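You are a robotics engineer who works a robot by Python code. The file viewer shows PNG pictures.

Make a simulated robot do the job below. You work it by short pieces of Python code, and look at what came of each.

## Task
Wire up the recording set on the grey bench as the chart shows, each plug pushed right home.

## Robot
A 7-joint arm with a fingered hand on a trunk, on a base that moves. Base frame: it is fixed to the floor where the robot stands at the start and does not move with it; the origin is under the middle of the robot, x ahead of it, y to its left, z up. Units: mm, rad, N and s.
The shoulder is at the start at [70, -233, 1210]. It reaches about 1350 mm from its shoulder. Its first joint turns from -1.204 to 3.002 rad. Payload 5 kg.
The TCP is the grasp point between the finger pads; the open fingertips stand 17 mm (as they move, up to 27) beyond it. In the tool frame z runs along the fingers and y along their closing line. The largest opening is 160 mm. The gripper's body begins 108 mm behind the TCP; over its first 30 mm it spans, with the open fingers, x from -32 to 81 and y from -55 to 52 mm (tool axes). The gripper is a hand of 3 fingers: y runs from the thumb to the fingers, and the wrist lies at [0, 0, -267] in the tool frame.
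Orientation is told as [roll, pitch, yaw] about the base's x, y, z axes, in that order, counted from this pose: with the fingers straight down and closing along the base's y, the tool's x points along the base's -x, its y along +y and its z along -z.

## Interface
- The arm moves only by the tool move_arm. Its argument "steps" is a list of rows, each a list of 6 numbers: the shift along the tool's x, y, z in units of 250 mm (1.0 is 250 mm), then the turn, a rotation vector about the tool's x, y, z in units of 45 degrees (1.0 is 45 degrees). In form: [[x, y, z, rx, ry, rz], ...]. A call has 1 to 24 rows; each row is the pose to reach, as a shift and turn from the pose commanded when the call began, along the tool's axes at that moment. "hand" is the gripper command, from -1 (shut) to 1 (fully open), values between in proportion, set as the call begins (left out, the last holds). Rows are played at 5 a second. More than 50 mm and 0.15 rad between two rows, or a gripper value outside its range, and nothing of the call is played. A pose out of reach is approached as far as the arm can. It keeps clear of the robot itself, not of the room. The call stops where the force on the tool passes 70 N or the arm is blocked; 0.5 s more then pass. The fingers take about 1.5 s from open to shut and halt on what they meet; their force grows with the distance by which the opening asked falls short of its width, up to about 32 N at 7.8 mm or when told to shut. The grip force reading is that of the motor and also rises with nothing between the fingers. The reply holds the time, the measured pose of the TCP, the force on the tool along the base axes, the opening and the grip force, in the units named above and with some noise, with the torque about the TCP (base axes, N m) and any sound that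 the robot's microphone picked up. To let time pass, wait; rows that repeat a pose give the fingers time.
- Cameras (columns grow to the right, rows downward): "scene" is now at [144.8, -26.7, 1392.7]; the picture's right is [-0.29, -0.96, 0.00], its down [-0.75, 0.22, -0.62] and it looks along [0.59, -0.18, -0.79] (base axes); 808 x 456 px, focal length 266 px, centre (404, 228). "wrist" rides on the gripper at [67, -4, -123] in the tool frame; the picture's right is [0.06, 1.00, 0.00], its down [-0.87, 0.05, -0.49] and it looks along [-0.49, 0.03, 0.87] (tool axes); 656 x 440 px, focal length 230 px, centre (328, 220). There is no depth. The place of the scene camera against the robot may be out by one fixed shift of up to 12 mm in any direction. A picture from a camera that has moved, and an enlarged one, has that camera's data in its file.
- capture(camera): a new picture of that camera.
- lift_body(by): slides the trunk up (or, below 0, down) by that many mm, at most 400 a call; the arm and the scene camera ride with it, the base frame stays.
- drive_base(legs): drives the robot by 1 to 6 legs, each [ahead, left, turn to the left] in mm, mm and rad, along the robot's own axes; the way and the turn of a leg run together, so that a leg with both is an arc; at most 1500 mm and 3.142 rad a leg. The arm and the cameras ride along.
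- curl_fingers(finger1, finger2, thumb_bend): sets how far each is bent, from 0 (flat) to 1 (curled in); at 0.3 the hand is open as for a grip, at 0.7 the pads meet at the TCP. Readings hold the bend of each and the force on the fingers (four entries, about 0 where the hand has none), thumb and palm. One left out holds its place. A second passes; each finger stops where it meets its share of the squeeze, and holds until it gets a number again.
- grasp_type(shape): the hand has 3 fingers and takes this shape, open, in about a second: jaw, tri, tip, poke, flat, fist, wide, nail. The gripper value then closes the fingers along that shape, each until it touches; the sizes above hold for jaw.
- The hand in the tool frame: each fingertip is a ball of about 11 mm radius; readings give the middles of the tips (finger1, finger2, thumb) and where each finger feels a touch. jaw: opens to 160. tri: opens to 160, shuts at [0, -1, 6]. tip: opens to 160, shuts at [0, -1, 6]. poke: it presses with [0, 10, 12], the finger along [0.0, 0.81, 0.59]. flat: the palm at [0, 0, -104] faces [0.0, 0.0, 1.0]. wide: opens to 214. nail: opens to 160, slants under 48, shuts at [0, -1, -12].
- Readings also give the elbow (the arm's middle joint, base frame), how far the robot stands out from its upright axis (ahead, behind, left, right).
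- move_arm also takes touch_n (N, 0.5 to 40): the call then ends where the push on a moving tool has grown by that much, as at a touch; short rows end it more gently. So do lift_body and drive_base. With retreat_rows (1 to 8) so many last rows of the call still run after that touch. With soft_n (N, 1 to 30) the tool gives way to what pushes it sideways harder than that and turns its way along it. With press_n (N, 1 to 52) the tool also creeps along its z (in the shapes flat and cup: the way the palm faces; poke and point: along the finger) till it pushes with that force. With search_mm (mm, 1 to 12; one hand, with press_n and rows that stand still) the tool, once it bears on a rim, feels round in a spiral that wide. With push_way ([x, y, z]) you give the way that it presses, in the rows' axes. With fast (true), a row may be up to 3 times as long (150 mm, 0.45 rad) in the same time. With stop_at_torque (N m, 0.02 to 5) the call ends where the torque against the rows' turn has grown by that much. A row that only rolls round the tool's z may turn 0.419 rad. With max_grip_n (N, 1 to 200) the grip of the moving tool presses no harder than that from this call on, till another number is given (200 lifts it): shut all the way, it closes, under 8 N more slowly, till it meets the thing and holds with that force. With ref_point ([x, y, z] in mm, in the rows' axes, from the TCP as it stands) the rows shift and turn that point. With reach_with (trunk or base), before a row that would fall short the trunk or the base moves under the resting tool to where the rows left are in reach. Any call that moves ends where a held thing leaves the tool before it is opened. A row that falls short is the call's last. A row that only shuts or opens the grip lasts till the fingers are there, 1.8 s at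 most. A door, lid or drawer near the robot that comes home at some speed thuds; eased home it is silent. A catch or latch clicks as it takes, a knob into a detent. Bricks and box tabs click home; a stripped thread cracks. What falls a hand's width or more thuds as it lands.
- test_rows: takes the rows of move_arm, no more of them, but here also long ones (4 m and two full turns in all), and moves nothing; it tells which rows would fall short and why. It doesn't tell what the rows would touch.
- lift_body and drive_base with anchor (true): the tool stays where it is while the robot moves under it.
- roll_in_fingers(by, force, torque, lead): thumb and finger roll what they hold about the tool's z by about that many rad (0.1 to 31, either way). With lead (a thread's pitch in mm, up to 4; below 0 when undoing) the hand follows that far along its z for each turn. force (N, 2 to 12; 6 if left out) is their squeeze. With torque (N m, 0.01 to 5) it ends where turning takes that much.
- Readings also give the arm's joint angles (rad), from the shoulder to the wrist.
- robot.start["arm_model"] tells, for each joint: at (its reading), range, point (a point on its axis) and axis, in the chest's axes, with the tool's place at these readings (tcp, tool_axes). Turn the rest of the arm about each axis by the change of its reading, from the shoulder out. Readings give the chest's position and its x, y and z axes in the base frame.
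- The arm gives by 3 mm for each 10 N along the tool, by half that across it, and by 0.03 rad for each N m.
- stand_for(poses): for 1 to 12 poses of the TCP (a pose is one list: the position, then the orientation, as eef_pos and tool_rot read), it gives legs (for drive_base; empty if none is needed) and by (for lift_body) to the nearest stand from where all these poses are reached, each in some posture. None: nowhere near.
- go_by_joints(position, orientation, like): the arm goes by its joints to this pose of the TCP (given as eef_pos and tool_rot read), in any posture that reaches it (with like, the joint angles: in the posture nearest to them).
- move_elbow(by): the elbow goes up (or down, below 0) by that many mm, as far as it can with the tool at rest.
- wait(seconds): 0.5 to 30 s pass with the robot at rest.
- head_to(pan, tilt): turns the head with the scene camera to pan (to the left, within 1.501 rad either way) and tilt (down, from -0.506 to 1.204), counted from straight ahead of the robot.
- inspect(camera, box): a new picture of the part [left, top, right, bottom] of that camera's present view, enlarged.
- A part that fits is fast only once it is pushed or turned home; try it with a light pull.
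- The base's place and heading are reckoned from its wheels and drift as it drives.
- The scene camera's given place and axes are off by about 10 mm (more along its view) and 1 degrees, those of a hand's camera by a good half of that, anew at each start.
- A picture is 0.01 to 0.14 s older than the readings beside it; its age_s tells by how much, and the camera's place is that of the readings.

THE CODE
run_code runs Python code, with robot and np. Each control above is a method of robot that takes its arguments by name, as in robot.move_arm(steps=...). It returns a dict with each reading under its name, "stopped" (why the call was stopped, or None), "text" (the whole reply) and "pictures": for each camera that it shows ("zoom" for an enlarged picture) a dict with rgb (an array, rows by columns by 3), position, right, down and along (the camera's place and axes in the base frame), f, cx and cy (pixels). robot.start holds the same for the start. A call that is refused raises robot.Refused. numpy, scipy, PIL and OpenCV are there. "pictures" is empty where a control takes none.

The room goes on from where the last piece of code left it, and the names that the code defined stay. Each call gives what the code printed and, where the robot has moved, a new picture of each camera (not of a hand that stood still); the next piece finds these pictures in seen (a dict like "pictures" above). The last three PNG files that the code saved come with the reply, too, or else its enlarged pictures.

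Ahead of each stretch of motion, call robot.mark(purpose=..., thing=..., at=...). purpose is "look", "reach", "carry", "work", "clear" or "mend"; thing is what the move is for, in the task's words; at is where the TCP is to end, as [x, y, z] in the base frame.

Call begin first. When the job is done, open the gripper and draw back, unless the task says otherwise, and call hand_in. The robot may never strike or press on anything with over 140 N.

Request:
begin()

```text
The code runs in /workdir/runs/start0.
t: 0.0
eef_pos: [608.3, 334.5, 1062.3]
tool_rot: [0.0, 0.0, 0.0]
wrist_force: [0.3, 0.6, -1.1]
ft_torque: [0.02, -0.01, -0.04]
width: 159.8
gripper_force: 0.1
shape: jaw
bend: [0.3, 0.3, 0.3]
finger forces: [0.0, 0.1, 0.0, 0.1, 0.0, 0.0]
fingertips: [[15.9, 90.4, 6.0], [-14.7, 90.8, 7.0], [0.2, -92.4, 5.4]]
joint angles: [2.014, -0.18, -1.625, 1.51, -1.461, 0.44, 1.702]
elbow: [563.3, -92.5, 1442.1]
trunk travel left (down, up): [-600.0, 340.0]
robot x, y, heading: [-0.4, 1.5, -0.003]
stands out: [663.0, 280.0, 436.0, 314.0]
chest position: [5.0, -0.5, 1209.4]
chest axes: [[1.0, 0.0, -0.0045], [0.0, 1.0, 0.0002], [0.0045, -0.0002, 1.0]]
head pan, tilt: [-0.29, 0.899]
at 0 s; pictures: scene, wrist
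```

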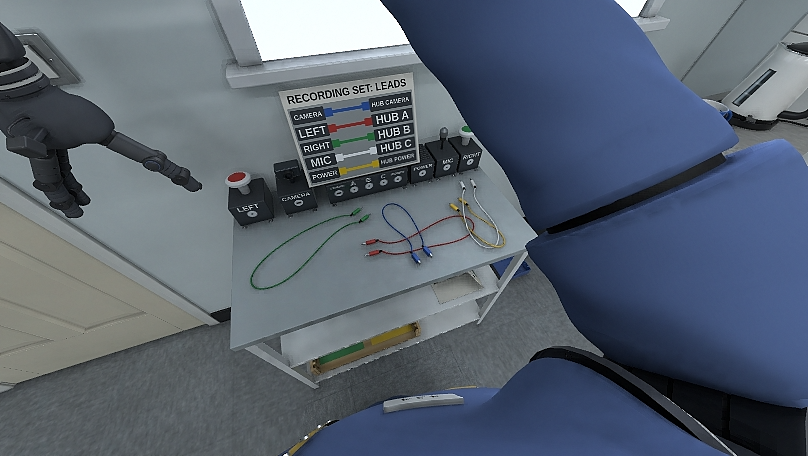

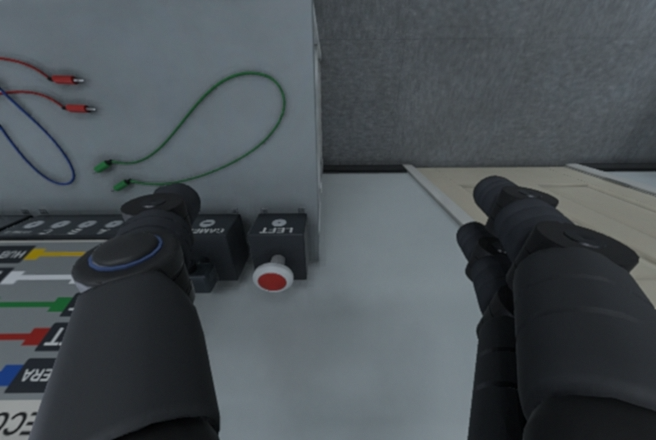

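```python
import numpy as np, json
from PIL import Image
print(robot.start.keys())
print(robot.start['arm_model'])
for k,p in robot.start['pictures'].items():
    print(k,{a:b for a,b in p.items() if a!='rgb'})
def save(p,name):
    Image.fromarray(p['rgb']).save(name)
Z={}
for n,b in dict(chart=[270,60,440,200],left=[215,150,350,240],mid=[310,140,440,230]).items():
    r=robot.inspect(camera='scene',box=b)
    p=r['pictures']['zoom']; Z[n]=p
    print(n,p['rgb'].shape,{a:b for a,b in p.items() if a!='rgb'})
    save(p,n+'.png')
```

```text
dict_keys(['stopped', 'text', 't', 'eef_pos', 'tool_rot', 'wrist_force', 'ft_torque', 'width', 'gripper_force', 'shape', 'bend', 'finger forces', 'fingertips', 'joint angles', 'elbow', 'trunk travel left (down, up)', 'robot x, y, heading', 'stands out', 'chest position', 'chest axes', 'head pan, tilt', 'pictures', 'arm_model'])
{'at': [2.01481, -0.17925, -1.62525, 1.50954, -1.46102, 0.44052, 1.70135], 'range': [[-1.15192, 2.96706], [-0.40143, 2.56563], [-2.56563, 2.56563], [0.03491, 2.51327], [-1.46608, 1.46608], [-2.00713, 2.00713], [-3.00197, 3.00197]], 'point': [[64.6, -145.1, 0.9], [64.6, -233.0, 0.9], [214.0, -203.0, 72.7], [557.4, -95.8, 235.7], [556.2, 329.2, 209.6], [596.7, 334.4, 124.7], [597.1, 334.4, 69.7]], 'axis': [[0.0, -1.0, 0.0002], [0.4335, -0.0001, -0.9011], [0.8867, 0.1783, 0.4266], [-0.4416, 0.0537, 0.8956], [0.8934, 0.1179, 0.4335], [-0.1302, 0.9915, -0.0013], [0.008, -0.0003, -1.0]], 'slides': [False, False, False, False, False, False, False], 'tcp': [598.8, 334.3, -142.1], 'tool_axes': [[-1.0, 0.0, -0.008], [0.0, 1.0, -0.0003], [0.008, -0.0003, -1.0]]}
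scene {'position': array([ 144.8,  -26.7, 1392.7]), 'right': array([-0.286 , -0.9582,  0.0011]), 'down': array([-0.7528,  0.224 , -0.619 ]), 'along': array([ 0.5928, -0.1779, -0.7854]), 'f': 266.4, 'cx': 404.0, 'cy': 228.0, 'age_s': 0.028}
wrist {'position': array([ 541.9,  330.3, 1183.9]), 'right': array([-6.120e-02,  9.982e-01,  8.000e-04]), 'down': array([0.8698, 0.053 , 0.4906]), 'along': array([ 0.4896,  0.0307, -0.8714]), 'f': 230.4, 'cx': 328.0, 'cy': 220.0, 'age_s': 0.036}
chart (456, 808, 3) {'position': array([ 144.8,  -26.7, 1392.7]), 'right': array([-0.286 , -0.9582,  0.0011]), 'down': array([-0.7528,  0.224 , -0.619 ]), 'along': array([ 0.5928, -0.1779, -0.7854]), 'f': 867.8, 'cx': 563.6, 'cy': 547.2, 'age_s': 0.028}
left (456, 808, 3) {'position': array([ 144.8,  -26.7, 1392.7]), 'right': array([-0.286 , -0.9582,  0.0011]), 'down': array([-0.7528,  0.224 , -0.619 ]), 'along': array([ 0.5928, -0.1779, -0.7854]), 'f': 1349.9, 'cx': 1019.6, 'cy': 395.2, 'age_s': 0.028}
mid (456, 808, 3) {'position': array([ 144.8,  -26.7, 1392.7]), 'right': array([-0.286 , -0.9582,  0.0011]), 'down': array([-0.7528,  0.224 , -0.619 ]), 'along': array([ 0.5928, -0.1779, -0.7854]), 'f': 1349.9, 'cx': 550.9, 'cy': 445.9, 'age_s': 0.028}
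at 0 s; pictures: chart.png, left.png, mid.png
```

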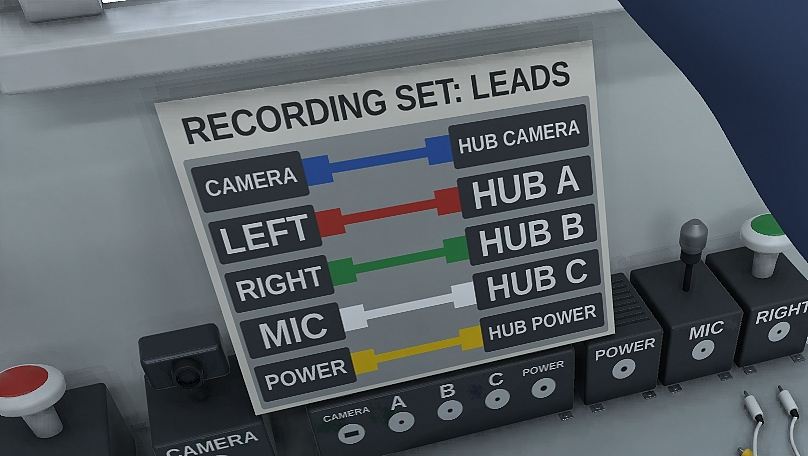

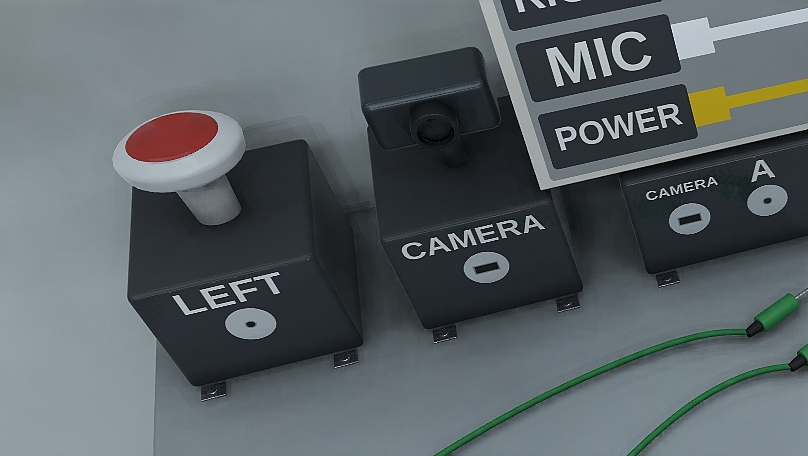

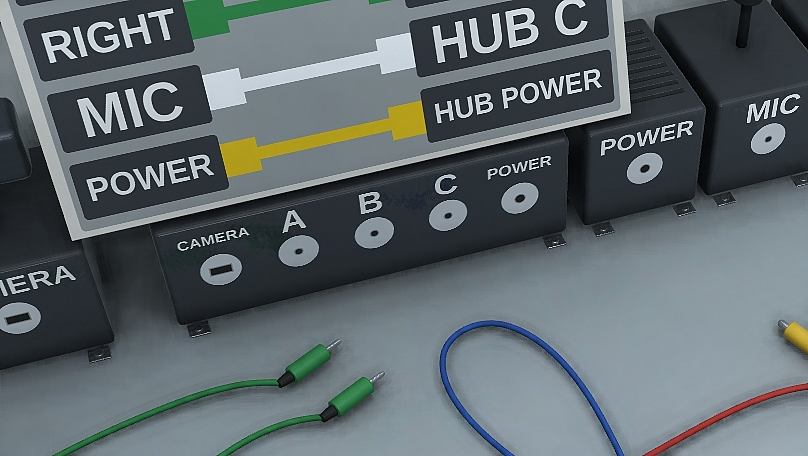

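```python
for n,b in dict(right=[410,130,510,220],leads=[345,190,465,270],leads2=[430,170,530,260]).items():
    r=robot.inspect(camera='scene',box=b)
    p=r['pictures']['zoom']; Z[n]=p
    print(n,p['rgb'].shape,{a:b for a,b in p.items() if a in('f','cx','cy')})
    save(p,n+'.png')
```

```text
right (456, 808, 3) {'f': 1349.9, 'cx': 120.3, 'cy': 496.5}
leads (456, 808, 3) {'f': 1518.6, 'cx': 398.3, 'cy': 216.6}
leads2 (456, 808, 3) {'f': 1349.9, 'cx': 18.9, 'cy': 293.9}
at 0 s; pictures: right.png, leads.png, leads2.png
```

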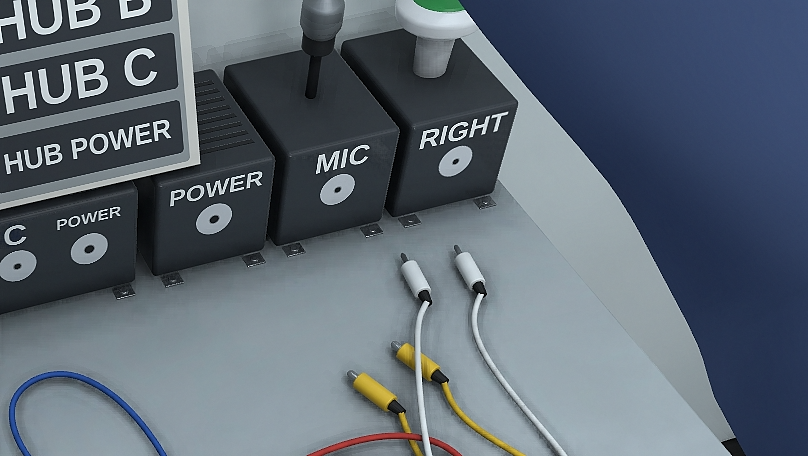

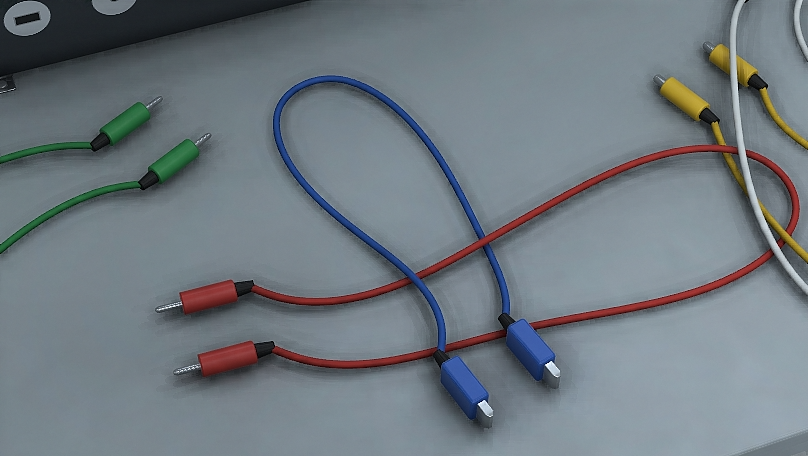

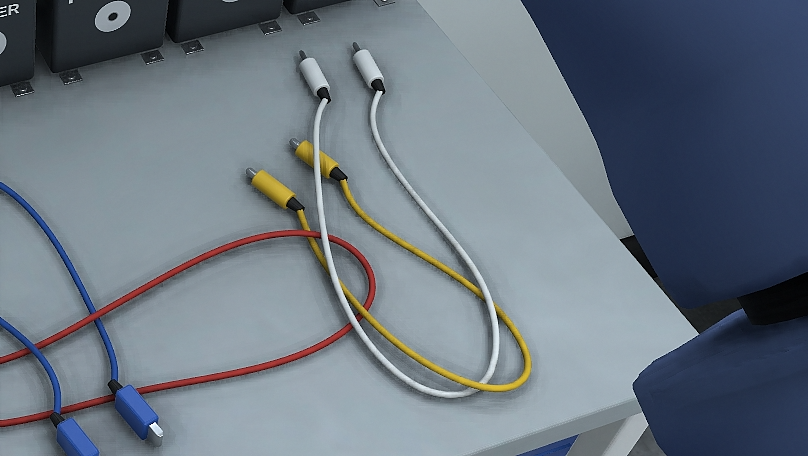

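```python
for n,b in dict(w1=[0,40,180,210],w2=[170,180,340,300],w3=[0,170,170,290]).items():
    r=robot.inspect(camera='wrist',box=b)
    p=r['pictures']['zoom']; Z[n]=p
    print(n,p['rgb'].shape,{a:b for a,b in p.items() if a in('f','cx','cy')})
    save(p,n+'.png')
```

```text
w1 (440, 656, 3) {'f': 596.2, 'cx': 848.9, 'cy': 465.9}
w2 (440, 656, 3) {'f': 844.6, 'cx': 595.7, 'cy': 146.7}
w3 (440, 656, 3) {'f': 844.6, 'cx': 1202.7, 'cy': 183.3}
at 0 s; pictures: w1.png, w2.png, w3.png
```

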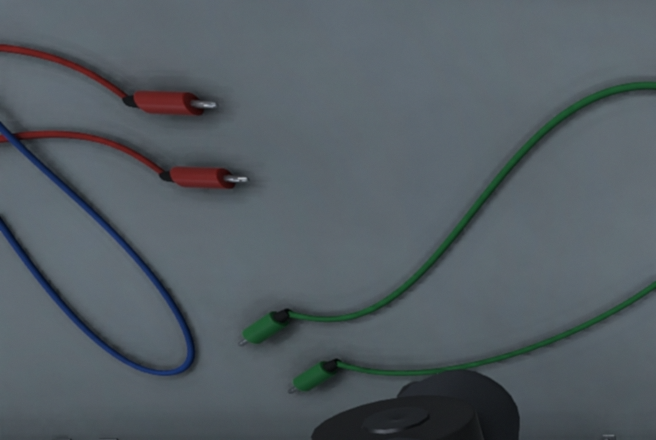

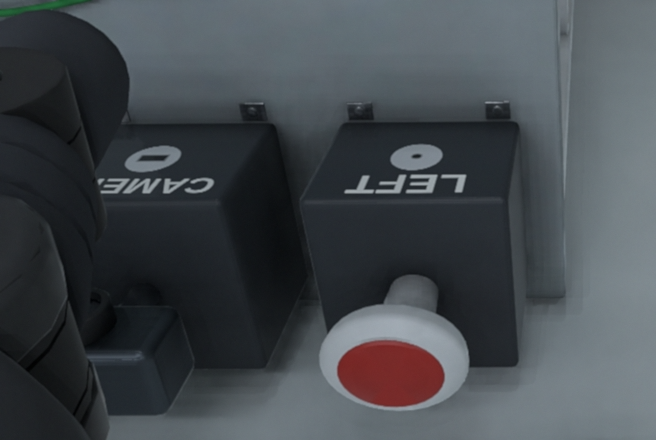

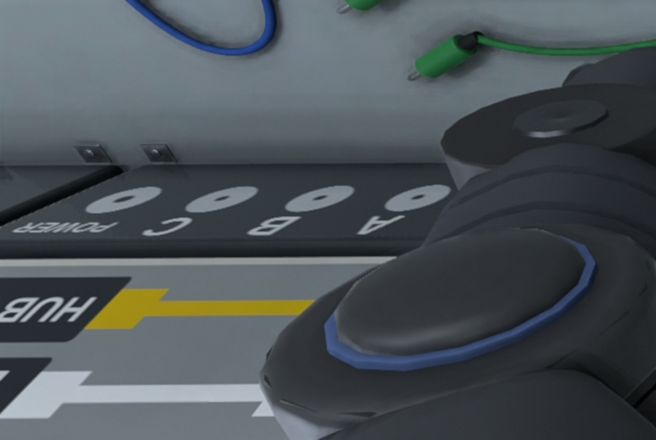

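```python
def ray(p,u,v):
    d=p['along']+p['right']*(u-p['cx'])/p['f']+p['down']*(v-p['cy'])/p['f']
    return np.array(p['position'],float),d/np.linalg.norm(d)
def tri(*obs):
    A=np.zeros((3,3));b=np.zeros(3);rs=[]
    for p,u,v in obs:
        o,d=ray(p,u,v);M=np.eye(3)-np.outer(d,d);A+=M;b+=M@o;rs.append((o,M))
    x=np.linalg.solve(A,b)
    return x.round(1),[round(float(np.linalg.norm(M@(x-o))),1) for o,M in rs]
def onz(p,u,v,z):
    o,d=ray(p,u,v);return (o+d*(z-o[2])/d[2]).round(1)
def proj(p,X):
    r=np.array(X)-p['position'];z=r@p['along']
    return np.array([p['cx']+p['f']*(r@p['right'])/z,p['cy']+p['f']*(r@p['down'])/z])
pairs=dict(
LEFT=(('left',251,324),('w2',416,156)),
CAM=(('left',486,267),('w2',153,158)),
lfoot1=(('left',213,392),('w2',497,109)),
lfoot2=(('left',345,358),('w2',360,110)),
cfoot1=(('left',444,334),('w2',253,111)),
hubA=(('mid',299,250),('w3',418,197)),
hubB=(('mid',374,233),('w3',320,198)),
hubC=(('mid',448,215),('w3',222,199)),
hubP=(('mid',519,198),('w3',124,200)),
hfoot=(('mid',555,241),('w3',158,153)),
pfoot=(('mid',603,228),('w3',92,153)),
red1tip=(('leads',157,309),('w1',247,180)),
red2tip=(('leads',175,372),('w1',216,105)),
red1b=(('leads',253,287),('w1',161,175)),
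red2b=(('leads',274,347),('w1',124,99)),
g1tip=(('leads',161,99),('w1',290,391)),
g2tip=(('leads',211,136),('w1',240,345)),
)
for k,(a,b) in pairs.items():
    print(k,tri((Z[a[0]],a[1],a[2]),(Z[b[0]],b[1],b[2])))
```

```text
LEFT (array([766.1, 251.1, 804.5]), [0.2, 0.2])
CAM (array([772.3, 117.5, 807.6]), [1.4, 1.4])
lfoot1 (array([756.9, 288.7, 765. ]), [0.3, 0.3])
lfoot2 (array([761. , 213.4, 766.4]), [0.1, 0.1])
cfoot1 (array([764. , 155.1, 767.2]), [0.9, 0.9])
hubA (array([781.1, -54. , 810.3]), [2.8, 2.8])
hubB (array([ 783.2, -102.1,  811.2]), [3.7, 3.7])
hubC (array([ 786. , -150.7,  811.9]), [4.1, 4.1])
hubP (array([ 788.3, -198.3,  812.9]), [4.6, 4.6])
hfoot (array([ 784. , -221.4,  772.7]), [4.3, 4.3])
pfoot (array([ 785.5, -255.5,  773.9]), [4.2, 4.2])
red1tip (array([589.9, -36.5, 776.8]), [1.7, 1.7])
red2tip (array([550.7, -37.6, 777.1]), [1.3, 1.3])
red1b (array([589.3, -85.3, 778.4]), [2.7, 2.7])
red2b (array([550.3, -86.5, 779.3]), [2.0, 2.0])
g1tip (array([730.7, -65.9, 775.3]), [2.8, 2.8])
g2tip (array([696.9, -86.8, 775.2]), [3.3, 3.3])
at 0 s; pictures: none, as the robot has not moved
```

```python
pairs=dict(
yel_c1=(('mid',421,101),('w3',124,288)),
yel_c2=(('mid',427,133),('w3',86,329)),
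yel_c1b=(('mid',427,133),('w3',124,288)),
yel_c2b=(('mid',421,101),('w3',86,329)),
wh_c1b=(('mid',417,67),('w3',44,371)),
ltop1=(('left',130,297),('w2',504,200)),
ltop2=(('left',313,258),('w2',302,201)),
lknob=(('left',171,138),('w2',391,372)),
)
for k,(a,b) in pairs.items():
    print(k,tri((Z[a[0]],a[1],a[2]),(Z[b[0]],b[1],b[2])))
for n,b in dict(hand=[0,20,220,230],hand2=[10,130,110,230],hand3=[110,120,210,200]).items():
    r=robot.inspect(camera='scene',box=b)
    p=r['pictures']['zoom']; Z[n]=p
    save(p,n+'.png')
```

```text
yel_c1 (array([ 801.9, -141.7,  879.1]), [5.1, 5.1])
yel_c2 (array([ 801.7, -144.6,  879.3]), [14.2, 14.2])
yel_c1b (array([ 798.7, -143.9,  869.1]), [4.3, 4.3])
yel_c2b (array([ 806.1, -143.3,  888.1]), [4.8, 4.8])
wh_c1b (array([ 813.7, -144. ,  906.9]), [4.7, 4.7])
ltop1 (array([768. , 299.6, 839.8]), [0.4, 0.4])
ltop2 (array([772.4, 203. , 840.2]), [1.3, 1.3])
lknob (array([822.9, 255.2, 899.5]), [1.3, 1.3])
at 0 s; pictures: hand.png, hand2.png, hand3.png
```

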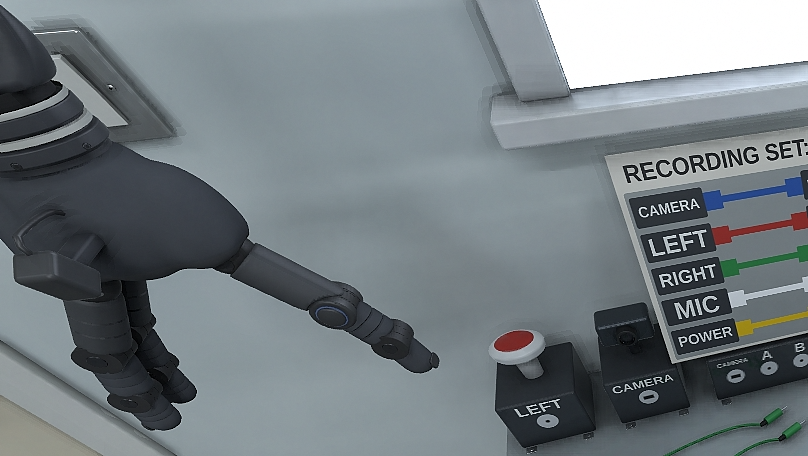

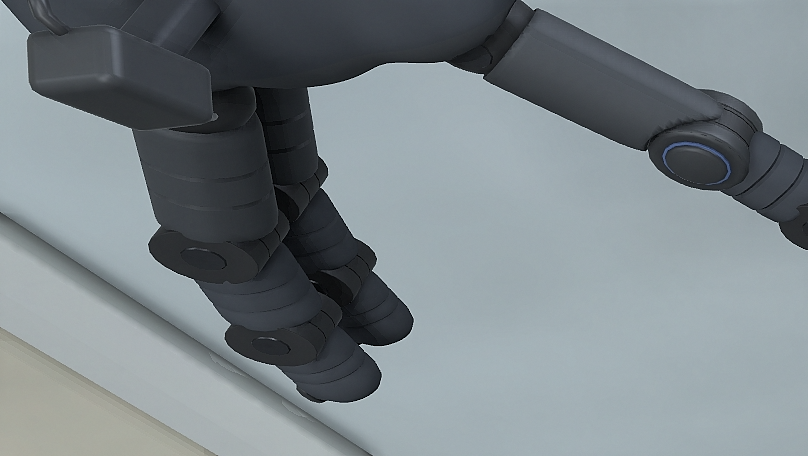

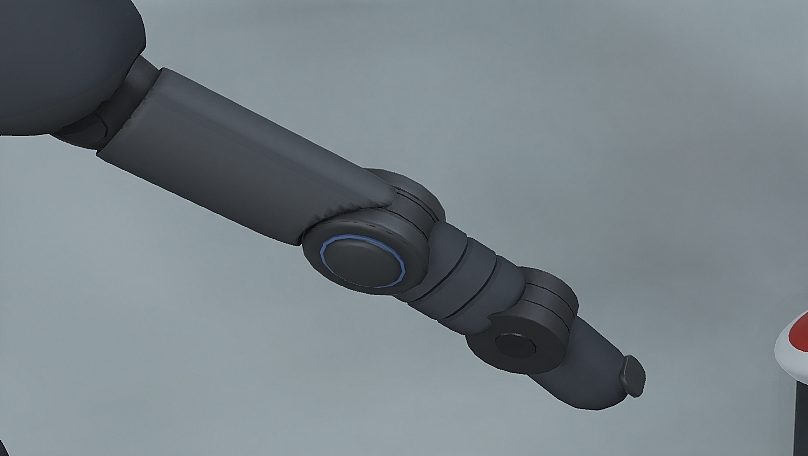

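```python
import cv2
from scipy.spatial.transform import Rotation as Rot
rs=[robot.capture(camera='wrist') for i in range(6)]
print(rs[0].keys())
for r in rs: print(r.get('t'),r.get('eef_pos'),r.get('tool_rot'),r['pictures']['wrist']['position'],r['pictures']['wrist']['along'])
def ortho(ps,z,xr,yr,s=1.2):
    H=int((xr[1]-xr[0])*s);W=int((yr[1]-yr[0])*s)
    xs=xr[1]-np.arange(H)/s; ys=yr[1]-np.arange(W)/s
    X=np.stack(np.broadcast_arrays(xs[:,None],ys[None,:],z),-1).astype(float)
    out=np.zeros((H,W,3),np.uint8)
    for p in ps:
        r=X-p['position'];zz=r@p['along']
        u=(p['cx']+p['f']*(r@p['right'])/zz).astype(np.float32);v=(p['cy']+p['f']*(r@p['down'])/zz).astype(np.float32)
        im=cv2.remap(p['rgb'],u,v,cv2.INTER_LINEAR)
        m=(u>=0)&(v>=0)&(u<p['rgb'].shape[1]-1)&(v<p['rgb'].shape[0]-1)&(zz>0)
        out[m]=im[m]
    for x in range(int(np.ceil(xr[0]/100)*100),int(xr[1]),100):
        r=int((xr[1]-x)*s);cv2.line(out,(0,r),(12,r),(255,255,0),1);cv2.putText(out,str(x),(14,r+4),0,0.4,(255,255,0),1)
    for y in range(int(np.ceil(yr[0]/100)*100),int(yr[1]),100):
        c=int((yr[1]-y)*s);cv2.line(out,(c,H-12),(c,H),(255,255,0),1);cv2.putText(out,str(y),(c-14,H-16),0,0.4,(255,255,0),1)
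    return out
Z['gl']=robot.inspect(camera='scene',box=[225,200,385,300])['pictures']['zoom']
Z['x1']=robot.inspect(camera='scene',box=[385,215,445,270])['pictures']['zoom']
o=ortho([robot.start['pictures']['scene'],Z['gl'],Z['left'],Z['mid'],Z['right'],Z['leads2'],Z['leads']],776,(380,900),(-640,340))
Image.fromarray(o).save('ortho.png'); save(Z['x1'],'x1.png')
```

```text
dict_keys(['stopped', 'text', 'taken', 'pictures'])
None None None [ 541.9  330.3 1183.9] [ 0.4896  0.0307 -0.8714]
None None None [ 541.9  330.3 1183.9] [ 0.4896  0.0307 -0.8714]
None None None [ 541.9  330.3 1183.9] [ 0.4896  0.0307 -0.8714]
None None None [ 541.9  330.3 1183.9] [ 0.4896  0.0307 -0.8714]
None None None [ 541.9  330.3 1183.9] [ 0.4896  0.0307 -0.8714]
None None None [ 541.9  330.3 1183.9] [ 0.4896  0.0307 -0.8714]
at 0 s; pictures: ortho.png, x1.png
```

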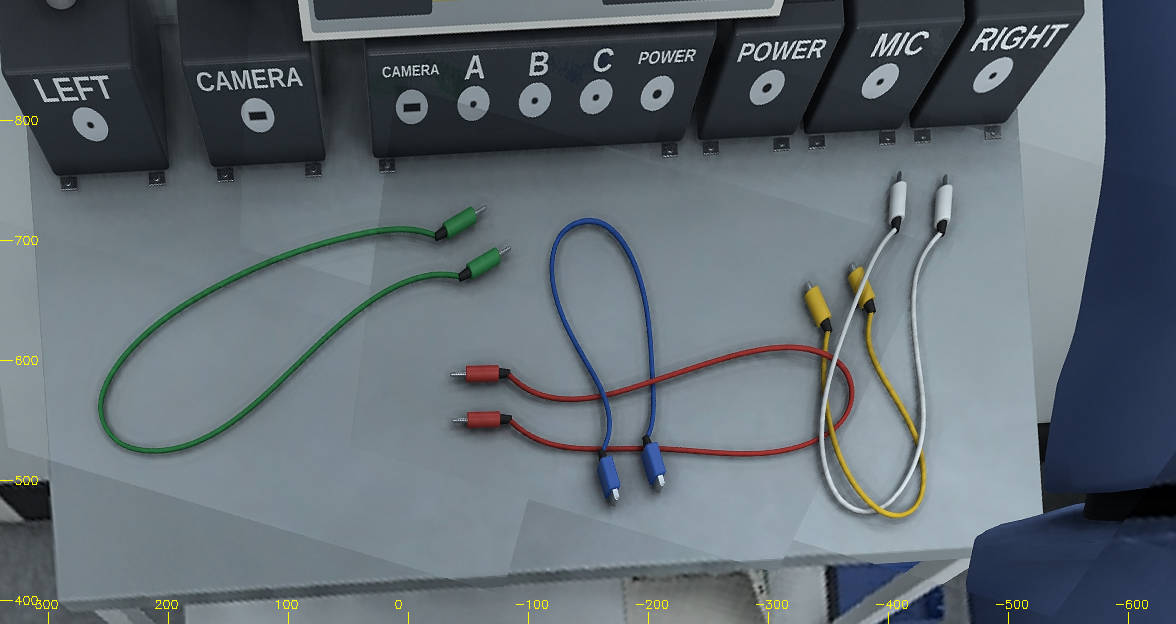

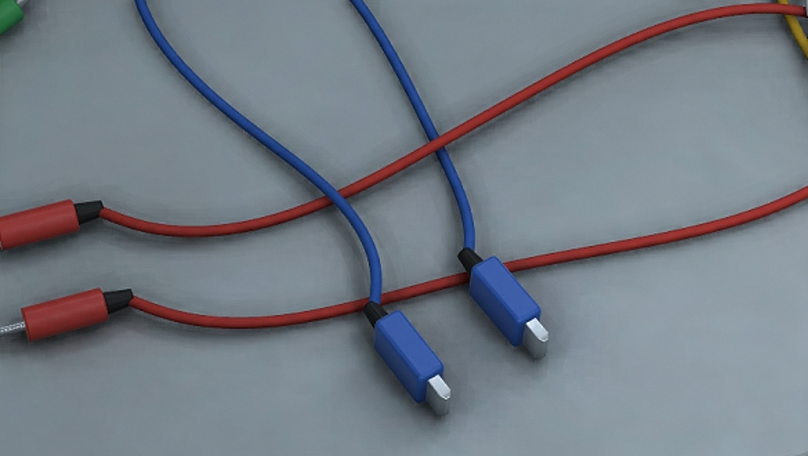

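```python
def zoom(cam,box,name=None):
    p=robot.inspect(camera=cam,box=[float(b) for b in box])['pictures']['zoom']
    if name: Z[name]=p; save(p,name+'.png')
    return p
zoom('scene',[408,243,440,268],'b1')
zoom('scene',[286,192,312,210],'b2')
zoom('scene',[330,183,362,200],'b3')
for n in ['b1','b2','b3']: print(Z[n]['f'])
```

```text
4262.7
4262.7
4262.7
at 0 s; pictures: b1.png, b2.png, b3.png
```

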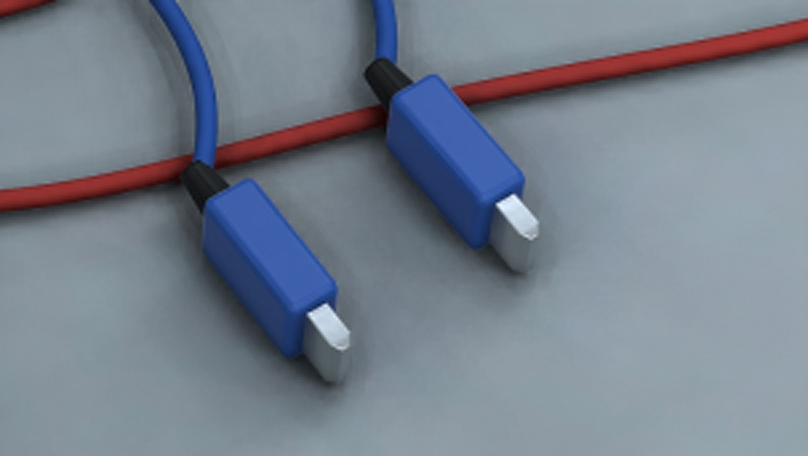

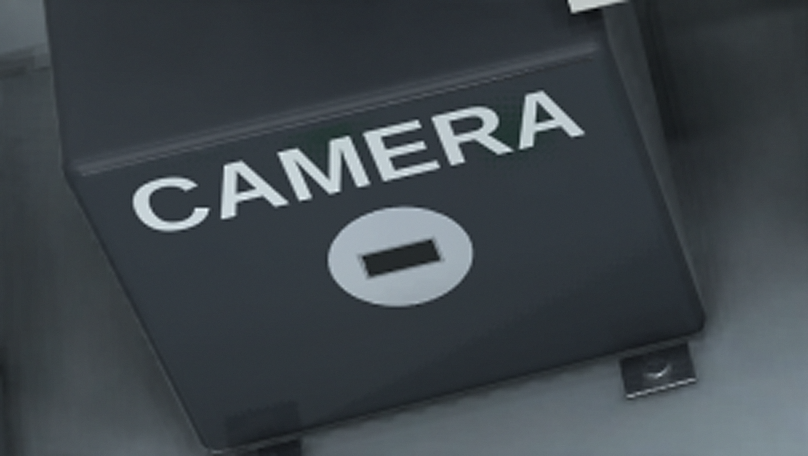

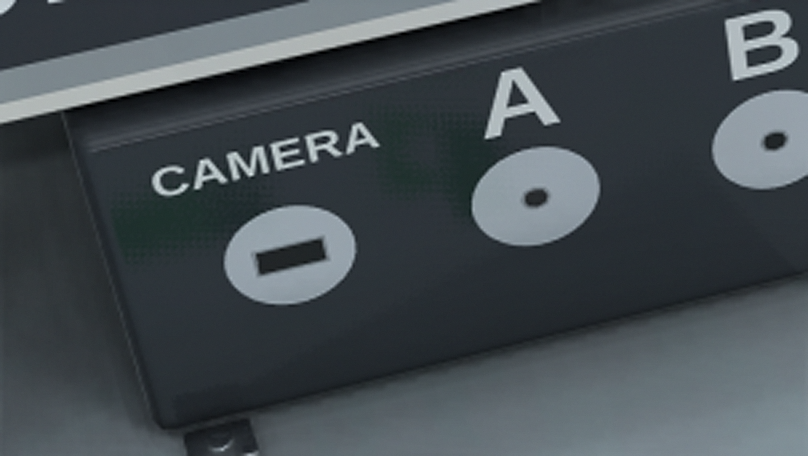

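```python
R0=np.diag([-1.,1.,-1.])
def RofRPY(rpy): return Rot.from_euler('xyz',rpy).as_matrix()@R0
def RPYofR(R): return Rot.from_matrix(R@R0.T).as_euler('xyz')
def Ryaw(deg,pitch=0,roll=0): return RofRPY(np.radians([roll,pitch,deg]))
LOG=[]
def show(r,keys=('t','eef_pos','tool_rot','wrist_force','ft_torque','width','gripper_force','finger forces','fingertips','joint angles','elbow')):
    print('stopped:',r['stopped'])
    print('; '.join(f"{k}={np.array(r[k]).tolist()}" for k in keys if k in r))
robot.mark(purpose='reach',thing='white lead plug',at=[730,-408,780])
r=robot.grasp_type(shape='nail'); LOG.append(r)
print(r['text'])
```

```text
t: 0.9
eef_pos: [608.5, 334.7, 1062.2]
tool_rot: [0.0, 0.0, 0.0]
wrist_force: [0.1, 0.5, 0.1]
ft_torque: [-0.01, 0.0, 0.0]
width: 159.8
gripper_force: 0.0
shape: nail
bend: [0.3, 0.3, 0.3]
finger forces: [0.1, 0.1, 0.0, 0.0, 0.0, 0.0]
fingertips: [[15.9, 90.4, 6.0], [-14.7, 90.8, 7.0], [0.2, -92.4, 5.4]]
joint angles: [2.014, -0.18, -1.625, 1.508, -1.461, 0.442, 1.7]
elbow: [565.8, -94.5, 1444.4]
trunk travel left (down, up): [-600.0, 340.0]
robot x, y, heading: [-0.4, 1.5, -0.003]
stands out: [664.0, 280.0, 437.0, 314.0]
chest position: [5.0, -0.5, 1209.4]
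chest axes: [[1.0, 0.0, -0.0045], [0.0, 1.0, 0.0002], [0.0045, -0.0002, 1.0]]
head pan, tilt: [-0.29, 0.899]
at 1 s; pictures: scene, wrist
```

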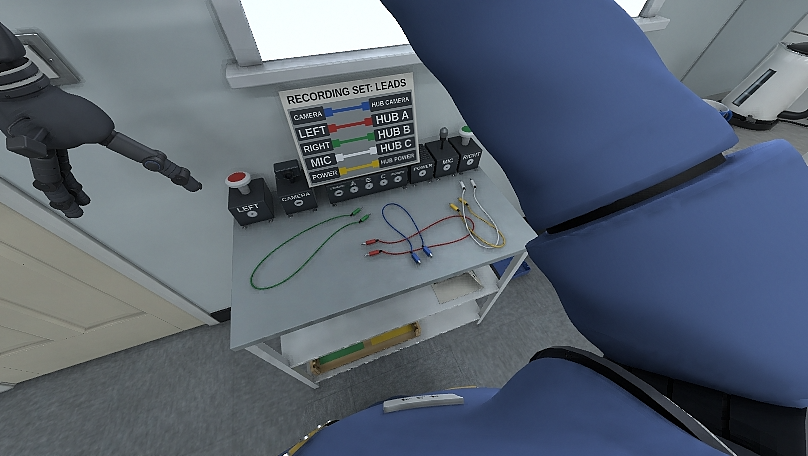

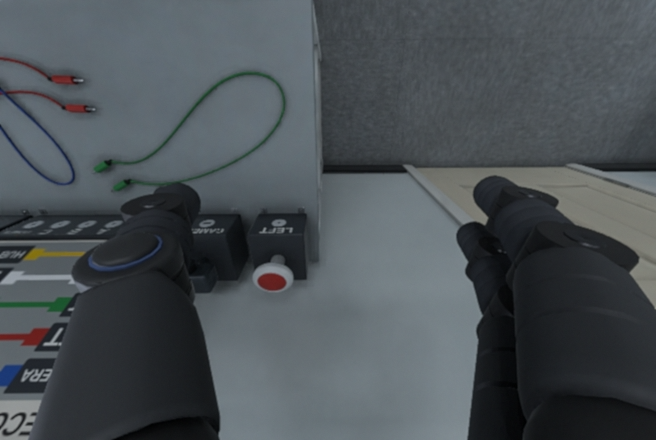

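```python
from scipy.spatial.transform import Slerp
from scipy.optimize import least_squares
class S: pass
S.p=np.array([608.4,334.6,1062.2]); S.R=RofRPY([0,0,0]); S.last=r
def rows_of(poses,p0=None,R0_=None):
    p0=S.p if p0 is None else p0; Rc=S.R if R0_ is None else R0_
    return [list(map(float,np.r_[Rc.T@(np.array(p,float)-p0)/250,Rot.from_matrix(Rc.T@R).as_rotvec()/(np.pi/4)])) for p,R in poses]
AM=robot.start['arm_model']
def fk(q,r=None,full=False):
    r=r or S.last
    Rm=np.eye(3);t=np.zeros(3);pts=[]
    for i in range(7):
        a=np.array(AM['axis'][i]);a=a/np.linalg.norm(a);pt=np.array(AM['point'][i])
        pts.append(Rm@pt+t)
        Ri=Rot.from_rotvec(a*(q[i]-AM['at'][i])).as_matrix()
        t=Rm@(pt-Ri@pt)+t;Rm=Rm@Ri
    C=np.array(r['chest axes']).T;c=np.array(r['chest position'])
    p=C@(Rm@np.array(AM['tcp'])+t)+c;R=C@Rm@np.array(AM['tool_axes']).T
    if full: return p,R,[C@x+c for x in pts]
    return p,R
print(fk(r['joint angles'],full=True))
tests={'whiteL':([730,-408,780],0),'hubC':([765,-150,812],3),'RIGHT':([780,-465,812],3),'LEFT':([750,251,805],3),'green':([716,-45,778],-60),'red':([590,-62,778],90),'blue':([500,-168,780],-168),'blue2':([500,-168,780],170)}
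for k,(p,y) in tests.items():
    poses=[(S.p+(np.array(p)+[0,0,100]-S.p)*s,Ryaw(y*s)) for s in np.linspace(0,1,13)[1:]]+[(p,Ryaw(y))]
    t=robot.test_rows(steps=rows_of(poses))
    print(k,t['text'])
print(t.keys())
```

```text
(array([ 602.82540038,  334.38668931, 1064.4519345 ]), array([[-1.00004105e+00, -7.59894479e-04,  1.25780591e-03],
       [-7.56236944e-04,  9.99999733e-01,  2.97901670e-04],
       [-1.25803112e-03,  2.96940675e-04, -1.00004135e+00]]), [array([  69.60405, -145.60018, 1209.98028]), array([  69.60403576, -233.50018   , 1209.96270007]), array([ 219.36434072, -203.39022826, 1280.96544814]), array([ 563.55167994,  -95.93727635, 1442.13678073]), array([ 562.46906266,  329.08351301, 1416.37191901]), array([ 602.52417993,  334.32714131, 1331.2627478 ]), array([ 602.55336953,  334.36004946, 1276.26075288])])
whiteL every row is in reach
fingertips at the last pose, as now bent (base frame): [[714.0, -319.0, 774.0], [744.0, -319.0, 774.0], [729.0, -501.0, 776.0]]
hubC every row is in reach
fingertips at the last pose, as now bent (base frame): [[744.0, -61.0, 806.0], [774.0, -60.0, 806.0], [769.0, -242.0, 808.0]]
RIGHT every row is in reach
fingertips at the last pose, as now bent (base frame): [[759.0, -376.0, 806.0], [789.0, -375.0, 806.0], [784.0, -557.0, 808.0]]
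LEFT every row is in reach
fingertips at the last pose, as now bent (base frame): [[729.0, 340.0, 798.0], [759.0, 341.0, 798.0], [754.0, 159.0, 800.0]]
green every row is in reach
fingertips at the last pose, as now bent (base frame): [[785.0, 12.0, 772.0], [800.0, -14.0, 772.0], [635.0, -92.0, 774.0]]
red every row is in reach
fingertips at the last pose, as now bent (base frame): [[499.0, -78.0, 771.0], [499.0, -48.0, 771.0], [681.0, -63.0, 774.0]]
blue would fall short: row 5, 6, 7, 8, 9, 10, 11, 12, 13 (row 5: joint 5, 7 at its end (1 is at the shoulder); short by 9.0 mm and 0.052 rad; another posture of the arm reaches the last pose; with reach_with the robot looks for a place from which the rows are in reach)
fingertips at the last pose, as now bent (base frame): [[532.0, -253.0, 774.0], [503.0, -260.0, 774.0], [480.0, -79.0, 775.0]]
blue2 every row is in reach
fingertips at the last pose, as now bent (base frame): [[498.0, -260.0, 774.0], [468.0, -255.0, 774.0], [515.0, -78.0, 775.0]]
dict_keys(['stopped', 'text', 'every row is in reach', 'fingertips at the last pose, as now bent (base frame)', 'pictures'])
at 1 s; pictures: scene, wrist
```

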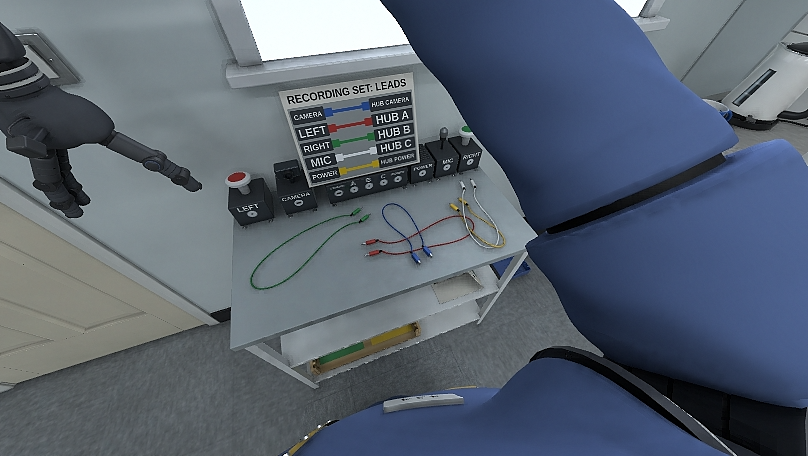

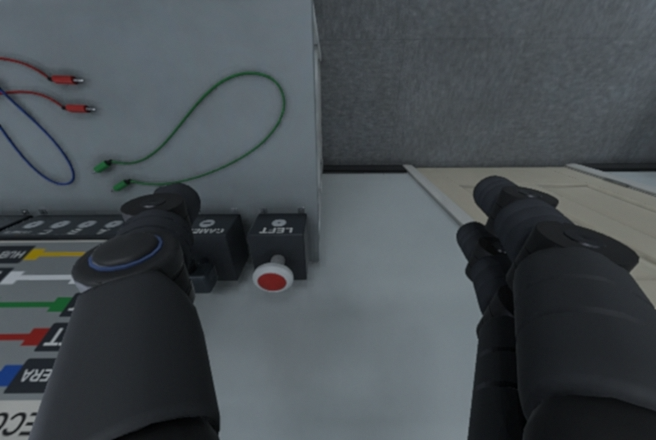

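```python
from scipy.interpolate import CubicSpline, PchipInterpolator
def H(w): return float(np.clip(w/80-1,-1,1))
def smooth_path(way,step=36,rstep=0.11,n=None,ease=True):
    """way: list of (p,R) after the present pose; returns poses on a smooth curve"""
    P=np.array([S.p]+[np.array(w[0],float) for w in way]);Rs=Rot.from_matrix([S.R]+[w[1] for w in way])
    d=np.array([max(np.linalg.norm(P[i+1]-P[i])/step,(Rs[i].inv()*Rs[i+1]).magnitude()/rstep,1e-3) for i in range(len(P)-1)])
    s=np.r_[0,np.cumsum(d)]
    f=PchipInterpolator(s,P) if len(P)>2 else (lambda x:P[0]+np.outer(x/s[-1],P[1]-P[0]))
    sl=Slerp(s,Rs)
    N=n or int(max(2,np.ceil(s[-1])+(1 if ease else 0)))
    while True:
        w=np.ones(N)
        if ease and N>=4: w[0]=0.55;w[-1]=0.4;w[-2]=0.8
        u=np.cumsum(w)/w.sum()*s[-1];u[-1]=s[-1];u=np.clip(u,0,s[-1])
        pp=np.array(f(u));RR=sl(u)
        dp=np.linalg.norm(np.diff(np.vstack([S.p,pp]),axis=0),axis=1).max()
        Ra=Rot.concatenate([Rot.from_matrix(S.R),RR]);dr=max((Ra[i].inv()*Ra[i+1]).magnitude() for i in range(N))
        if dp<49 and dr<0.147: break
        N+=1
    return [(pp[i],RR[i].as_matrix()) for i in range(N)]
def play(poses,quiet=False,**kw):
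    assert len(poses)<=24,len(poses)
    r=robot.move_arm(steps=rows_of(poses),**kw); LOG.append(r); S.last=r
    pm=np.array(r['eef_pos']);Rm=RofRPY(r['tool_rot'])
    if r['stopped'] or kw.get('press_n') or kw.get('soft_n'):
        S.p=pm.copy();S.R=Rm
    else:
        S.p=np.array(poses[-1][0],float);S.R=poses[-1][1]
    if not quiet:
        show(r); print('cmd',S.p.round(1),np.degrees(RPYofR(S.R)).round(2),'meas-cmd',(pm-S.p).round(1),np.degrees(Rot.from_matrix(Rm@S.R.T).as_rotvec()).round(2))
        extra=[l for l in r['text'].split('\n') if l.split(':')[0] not in ('t','eef_pos','tool_rot','wrist_force','ft_torque','width','gripper_force','shape','bend','finger forces','fingertips','joint angles','elbow','trunk travel left (down, up)','robot x, y, heading','stands out','chest position','chest axes','head pan, tilt')]
        if extra: print('EXTRA',extra)
    return r
def go(way,step=36,rstep=0.11,n=None,**kw): return play(smooth_path(way,step,rstep,n),**kw)
robot.mark(purpose='reach',thing='white lead plug',at=[730,-408,780])
r=go([([650,-60,935],Ryaw(0))],hand=H(24))
```

```text
stopped: None
t=4.6; eef_pos=[650.0, -60.8, 935.1]; tool_rot=[0.002, 0.0, 0.0]; wrist_force=[-0.4, -1.4, 0.2]; ft_torque=[-0.03, -0.02, -0.01]; width=25.1; gripper_force=0.1; finger forces=[0.0, 0.0, 0.0, 0.0, 0.1, 0.0]; fingertips=[[15.1, 22.7, -12.0], [-15.5, 23.3, -12.5], [-0.6, -23.7, -14.4]]; joint angles=[2.068, 0.452, -2.019, 2.066, -1.171, 0.288, 1.571]; elbow=[533.3, -445.1, 1444.6]
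cmd [650. -60. 935.] [0. 0. 0.] meas-cmd [ 0.  -0.8  0.1] [0.11 0.   0.  ]
EXTRA ["joints allow a turn about the tool's z of: [1.396, -4.712]"]
at 5 s; pictures: scene, wrist
```

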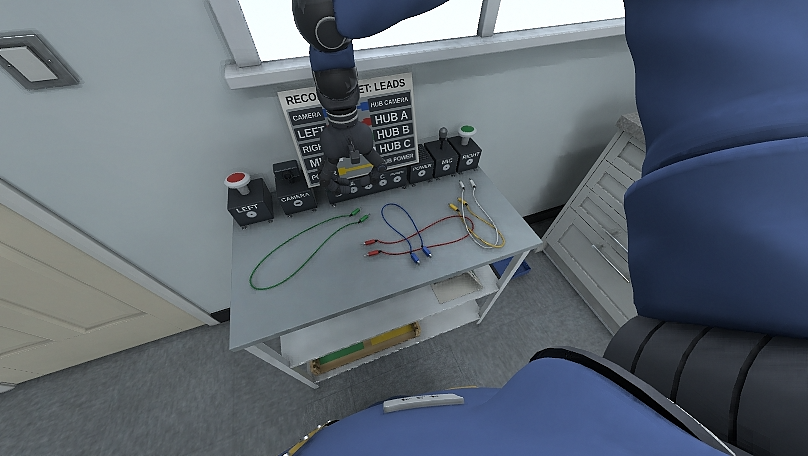

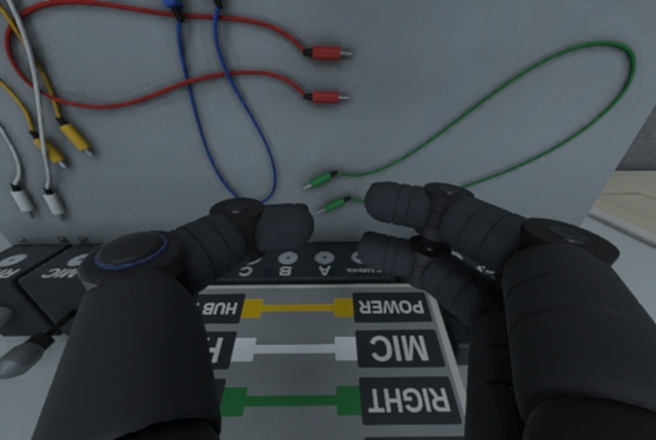

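```python
V={}
V['s0']=robot.start['pictures']['wrist']; V['v1']=seen['wrist']
zoom('wrist',[230,160,450,300],'t1')
zoom('scene',[315,125,400,200],'t2')
zoom('wrist',[0,60,240,300],'t3')
print({k:v for k,v in seen['wrist'].items() if k!='rgb'})
print({k:v for k,v in seen['scene'].items() if k!='rgb'})
print(r['text'])
```

```text
{'position': array([ 583.5,  -65.3, 1058.5]), 'right': array([-0.0624,  0.9981,  0.0018]), 'down': array([0.87  , 0.0535, 0.4901]), 'along': array([ 0.489 ,  0.0321, -0.8717]), 'f': 230.4, 'cx': 328.0, 'cy': 220.0, 'age_s': 0.035}
{'position': array([ 144.8,  -30.6, 1393.1]), 'right': array([-0.2862, -0.9582, -0.0015]), 'down': array([-0.7528,  0.2258, -0.6183]), 'along': array([ 0.5928, -0.1758, -0.7859]), 'f': 266.4, 'cx': 404.0, 'cy': 228.0, 'age_s': 0.027}
t: 4.6
eef_pos: [650.0, -60.8, 935.1]
tool_rot: [0.002, 0.0, 0.0]
wrist_force: [-0.4, -1.4, 0.2]
ft_torque: [-0.03, -0.02, -0.01]
width: 25.1
gripper_force: 0.1
shape: nail
bend: [0.69, 0.69, 0.55]
finger forces: [0.0, 0.0, 0.0, 0.0, 0.1, 0.0]
fingertips: [[15.1, 22.7, -12.0], [-15.5, 23.3, -12.5], [-0.6, -23.7, -14.4]]
joint angles: [2.068, 0.452, -2.019, 2.066, -1.171, 0.288, 1.571]
elbow: [533.3, -445.1, 1444.6]
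joints allow a turn about the tool's z of: [1.396, -4.712]
trunk travel left (down, up): [-600.0, 340.0]
robot x, y, heading: [-0.4, 1.5, -0.003]
stands out: [697.0, 280.0, 280.0, 542.0]
chest position: [5.9, -3.7, 1208.8]
chest axes: [[1.0, -0.0001, -0.0045], [0.0001, 1.0, 0.0029], [0.0045, -0.0029, 1.0]]
head pan, tilt: [-0.29, 0.899]
at 5 s; pictures: t1.png, t2.png, t3.png
```

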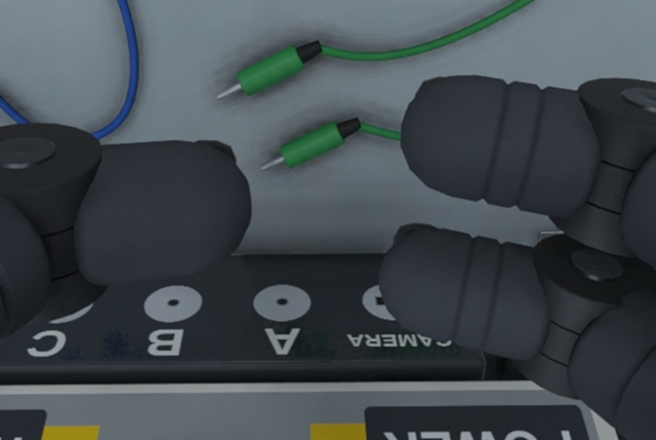

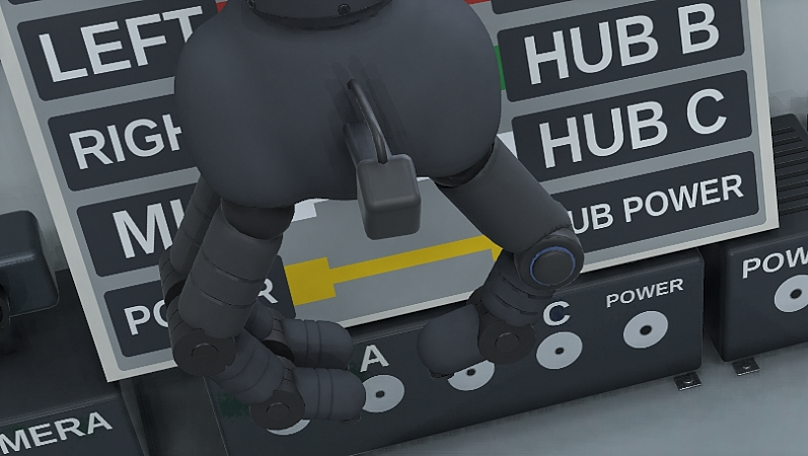

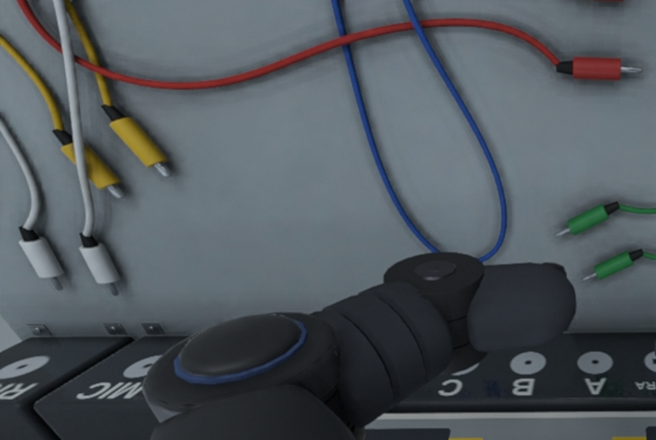

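```python
def tool_pose(r): return np.array(r['eef_pos']),RofRPY(r['tool_rot'])
p1,R1=tool_pose(r)
W=seen['wrist']
CP=R1.T@(W['position']-p1); CR=R1.T@np.array([W['right'],W['down'],W['along']]).T
print(CP,CR.T)
p0,Rr0=tool_pose(robot.start);W0=V['s0']
print(Rr0.T@(W0['position']-p0),(Rr0.T@np.array([W0['right'],W0['down'],W0['along']]).T).T)
def tool_ray(p,u,v):
    d=CR@np.array([(u-p['cx'])/p['f'],(v-p['cy'])/p['f'],1]);return CP,d/np.linalg.norm(d)
def tool_onx(p,u,v,x):
    o,d=tool_ray(p,u,v);return (o+d*(x-o[0])/d[0]).round(1)
for n,(a,b) in dict(thD=((510,342),(237,209)),f1D=((281,411),(450,189)),thM=((551,265),(130,248)),f1M=((203,355),(568,232))).items():
    X,e=tri((Z['t2'],*a),(W,*b));print(n,(R1.T@(X-p1)).round(1),e, tool_onx(W,*b,13 if n[0]=='t' else 27))
print('open', tool_onx(W0,149,203,13),tool_onx(W0,125,253,13),tool_onx(W0,530,194,27),tool_onx(W0,585,238,27))
im=Z['t1']['rgb'].copy();p=Z['t1']
for t in r['fingertips']:
    X=p1+R1@np.array(t);uv=proj(p,X);d=np.linalg.norm(X-p['position']);zz=(X-p['position'])@p['along']
    cv2.circle(im,tuple(int(x) for x in uv),int(11*p['f']/zz),(255,255,0),1)
Image.fromarray(im).save('o1.png')
zoom('scene',[335,160,375,186],'t4')
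zoom('wrist',[295,160,365,220],'t5')
```

```text
[  66.5          -4.25319116 -123.40875319] [[ 6.24000000e-02  9.98101604e-01  1.96202269e-04]
 [-8.70000000e-01  5.44800923e-02 -4.89992020e-01]
 [-4.89000000e-01  3.03565370e-02  8.71762457e-01]]
[  66.4   -4.2 -121.6] [[ 6.120e-02  9.982e-01 -8.000e-04]
 [-8.698e-01  5.300e-02 -4.906e-01]
 [-4.896e-01  3.070e-02  8.714e-01]]
thD [ 13.5 -44.  -19.8] [2.7, 2.7] [ 13.  -45.8 -22. ]
f1D [ 31.8  52.5 -24. ] [1.7, 1.7] [ 27.   60.  -14.1]
thM [ 23.7 -59.9 -64.7] [3.4, 3.4] [ 13.  -72.  -56.4]
f1M [ 33.4  73.4 -60.3] [1.9, 1.9] [ 27.   86.  -52.2]
open [ 13.  -88.9 -20.8] [ 13.  -71.6 -59.3] [ 27.  101.4 -14.4] [ 27.   88.8 -55.8]
at 5 s; pictures: o1.png, t4.png, t5.png
```

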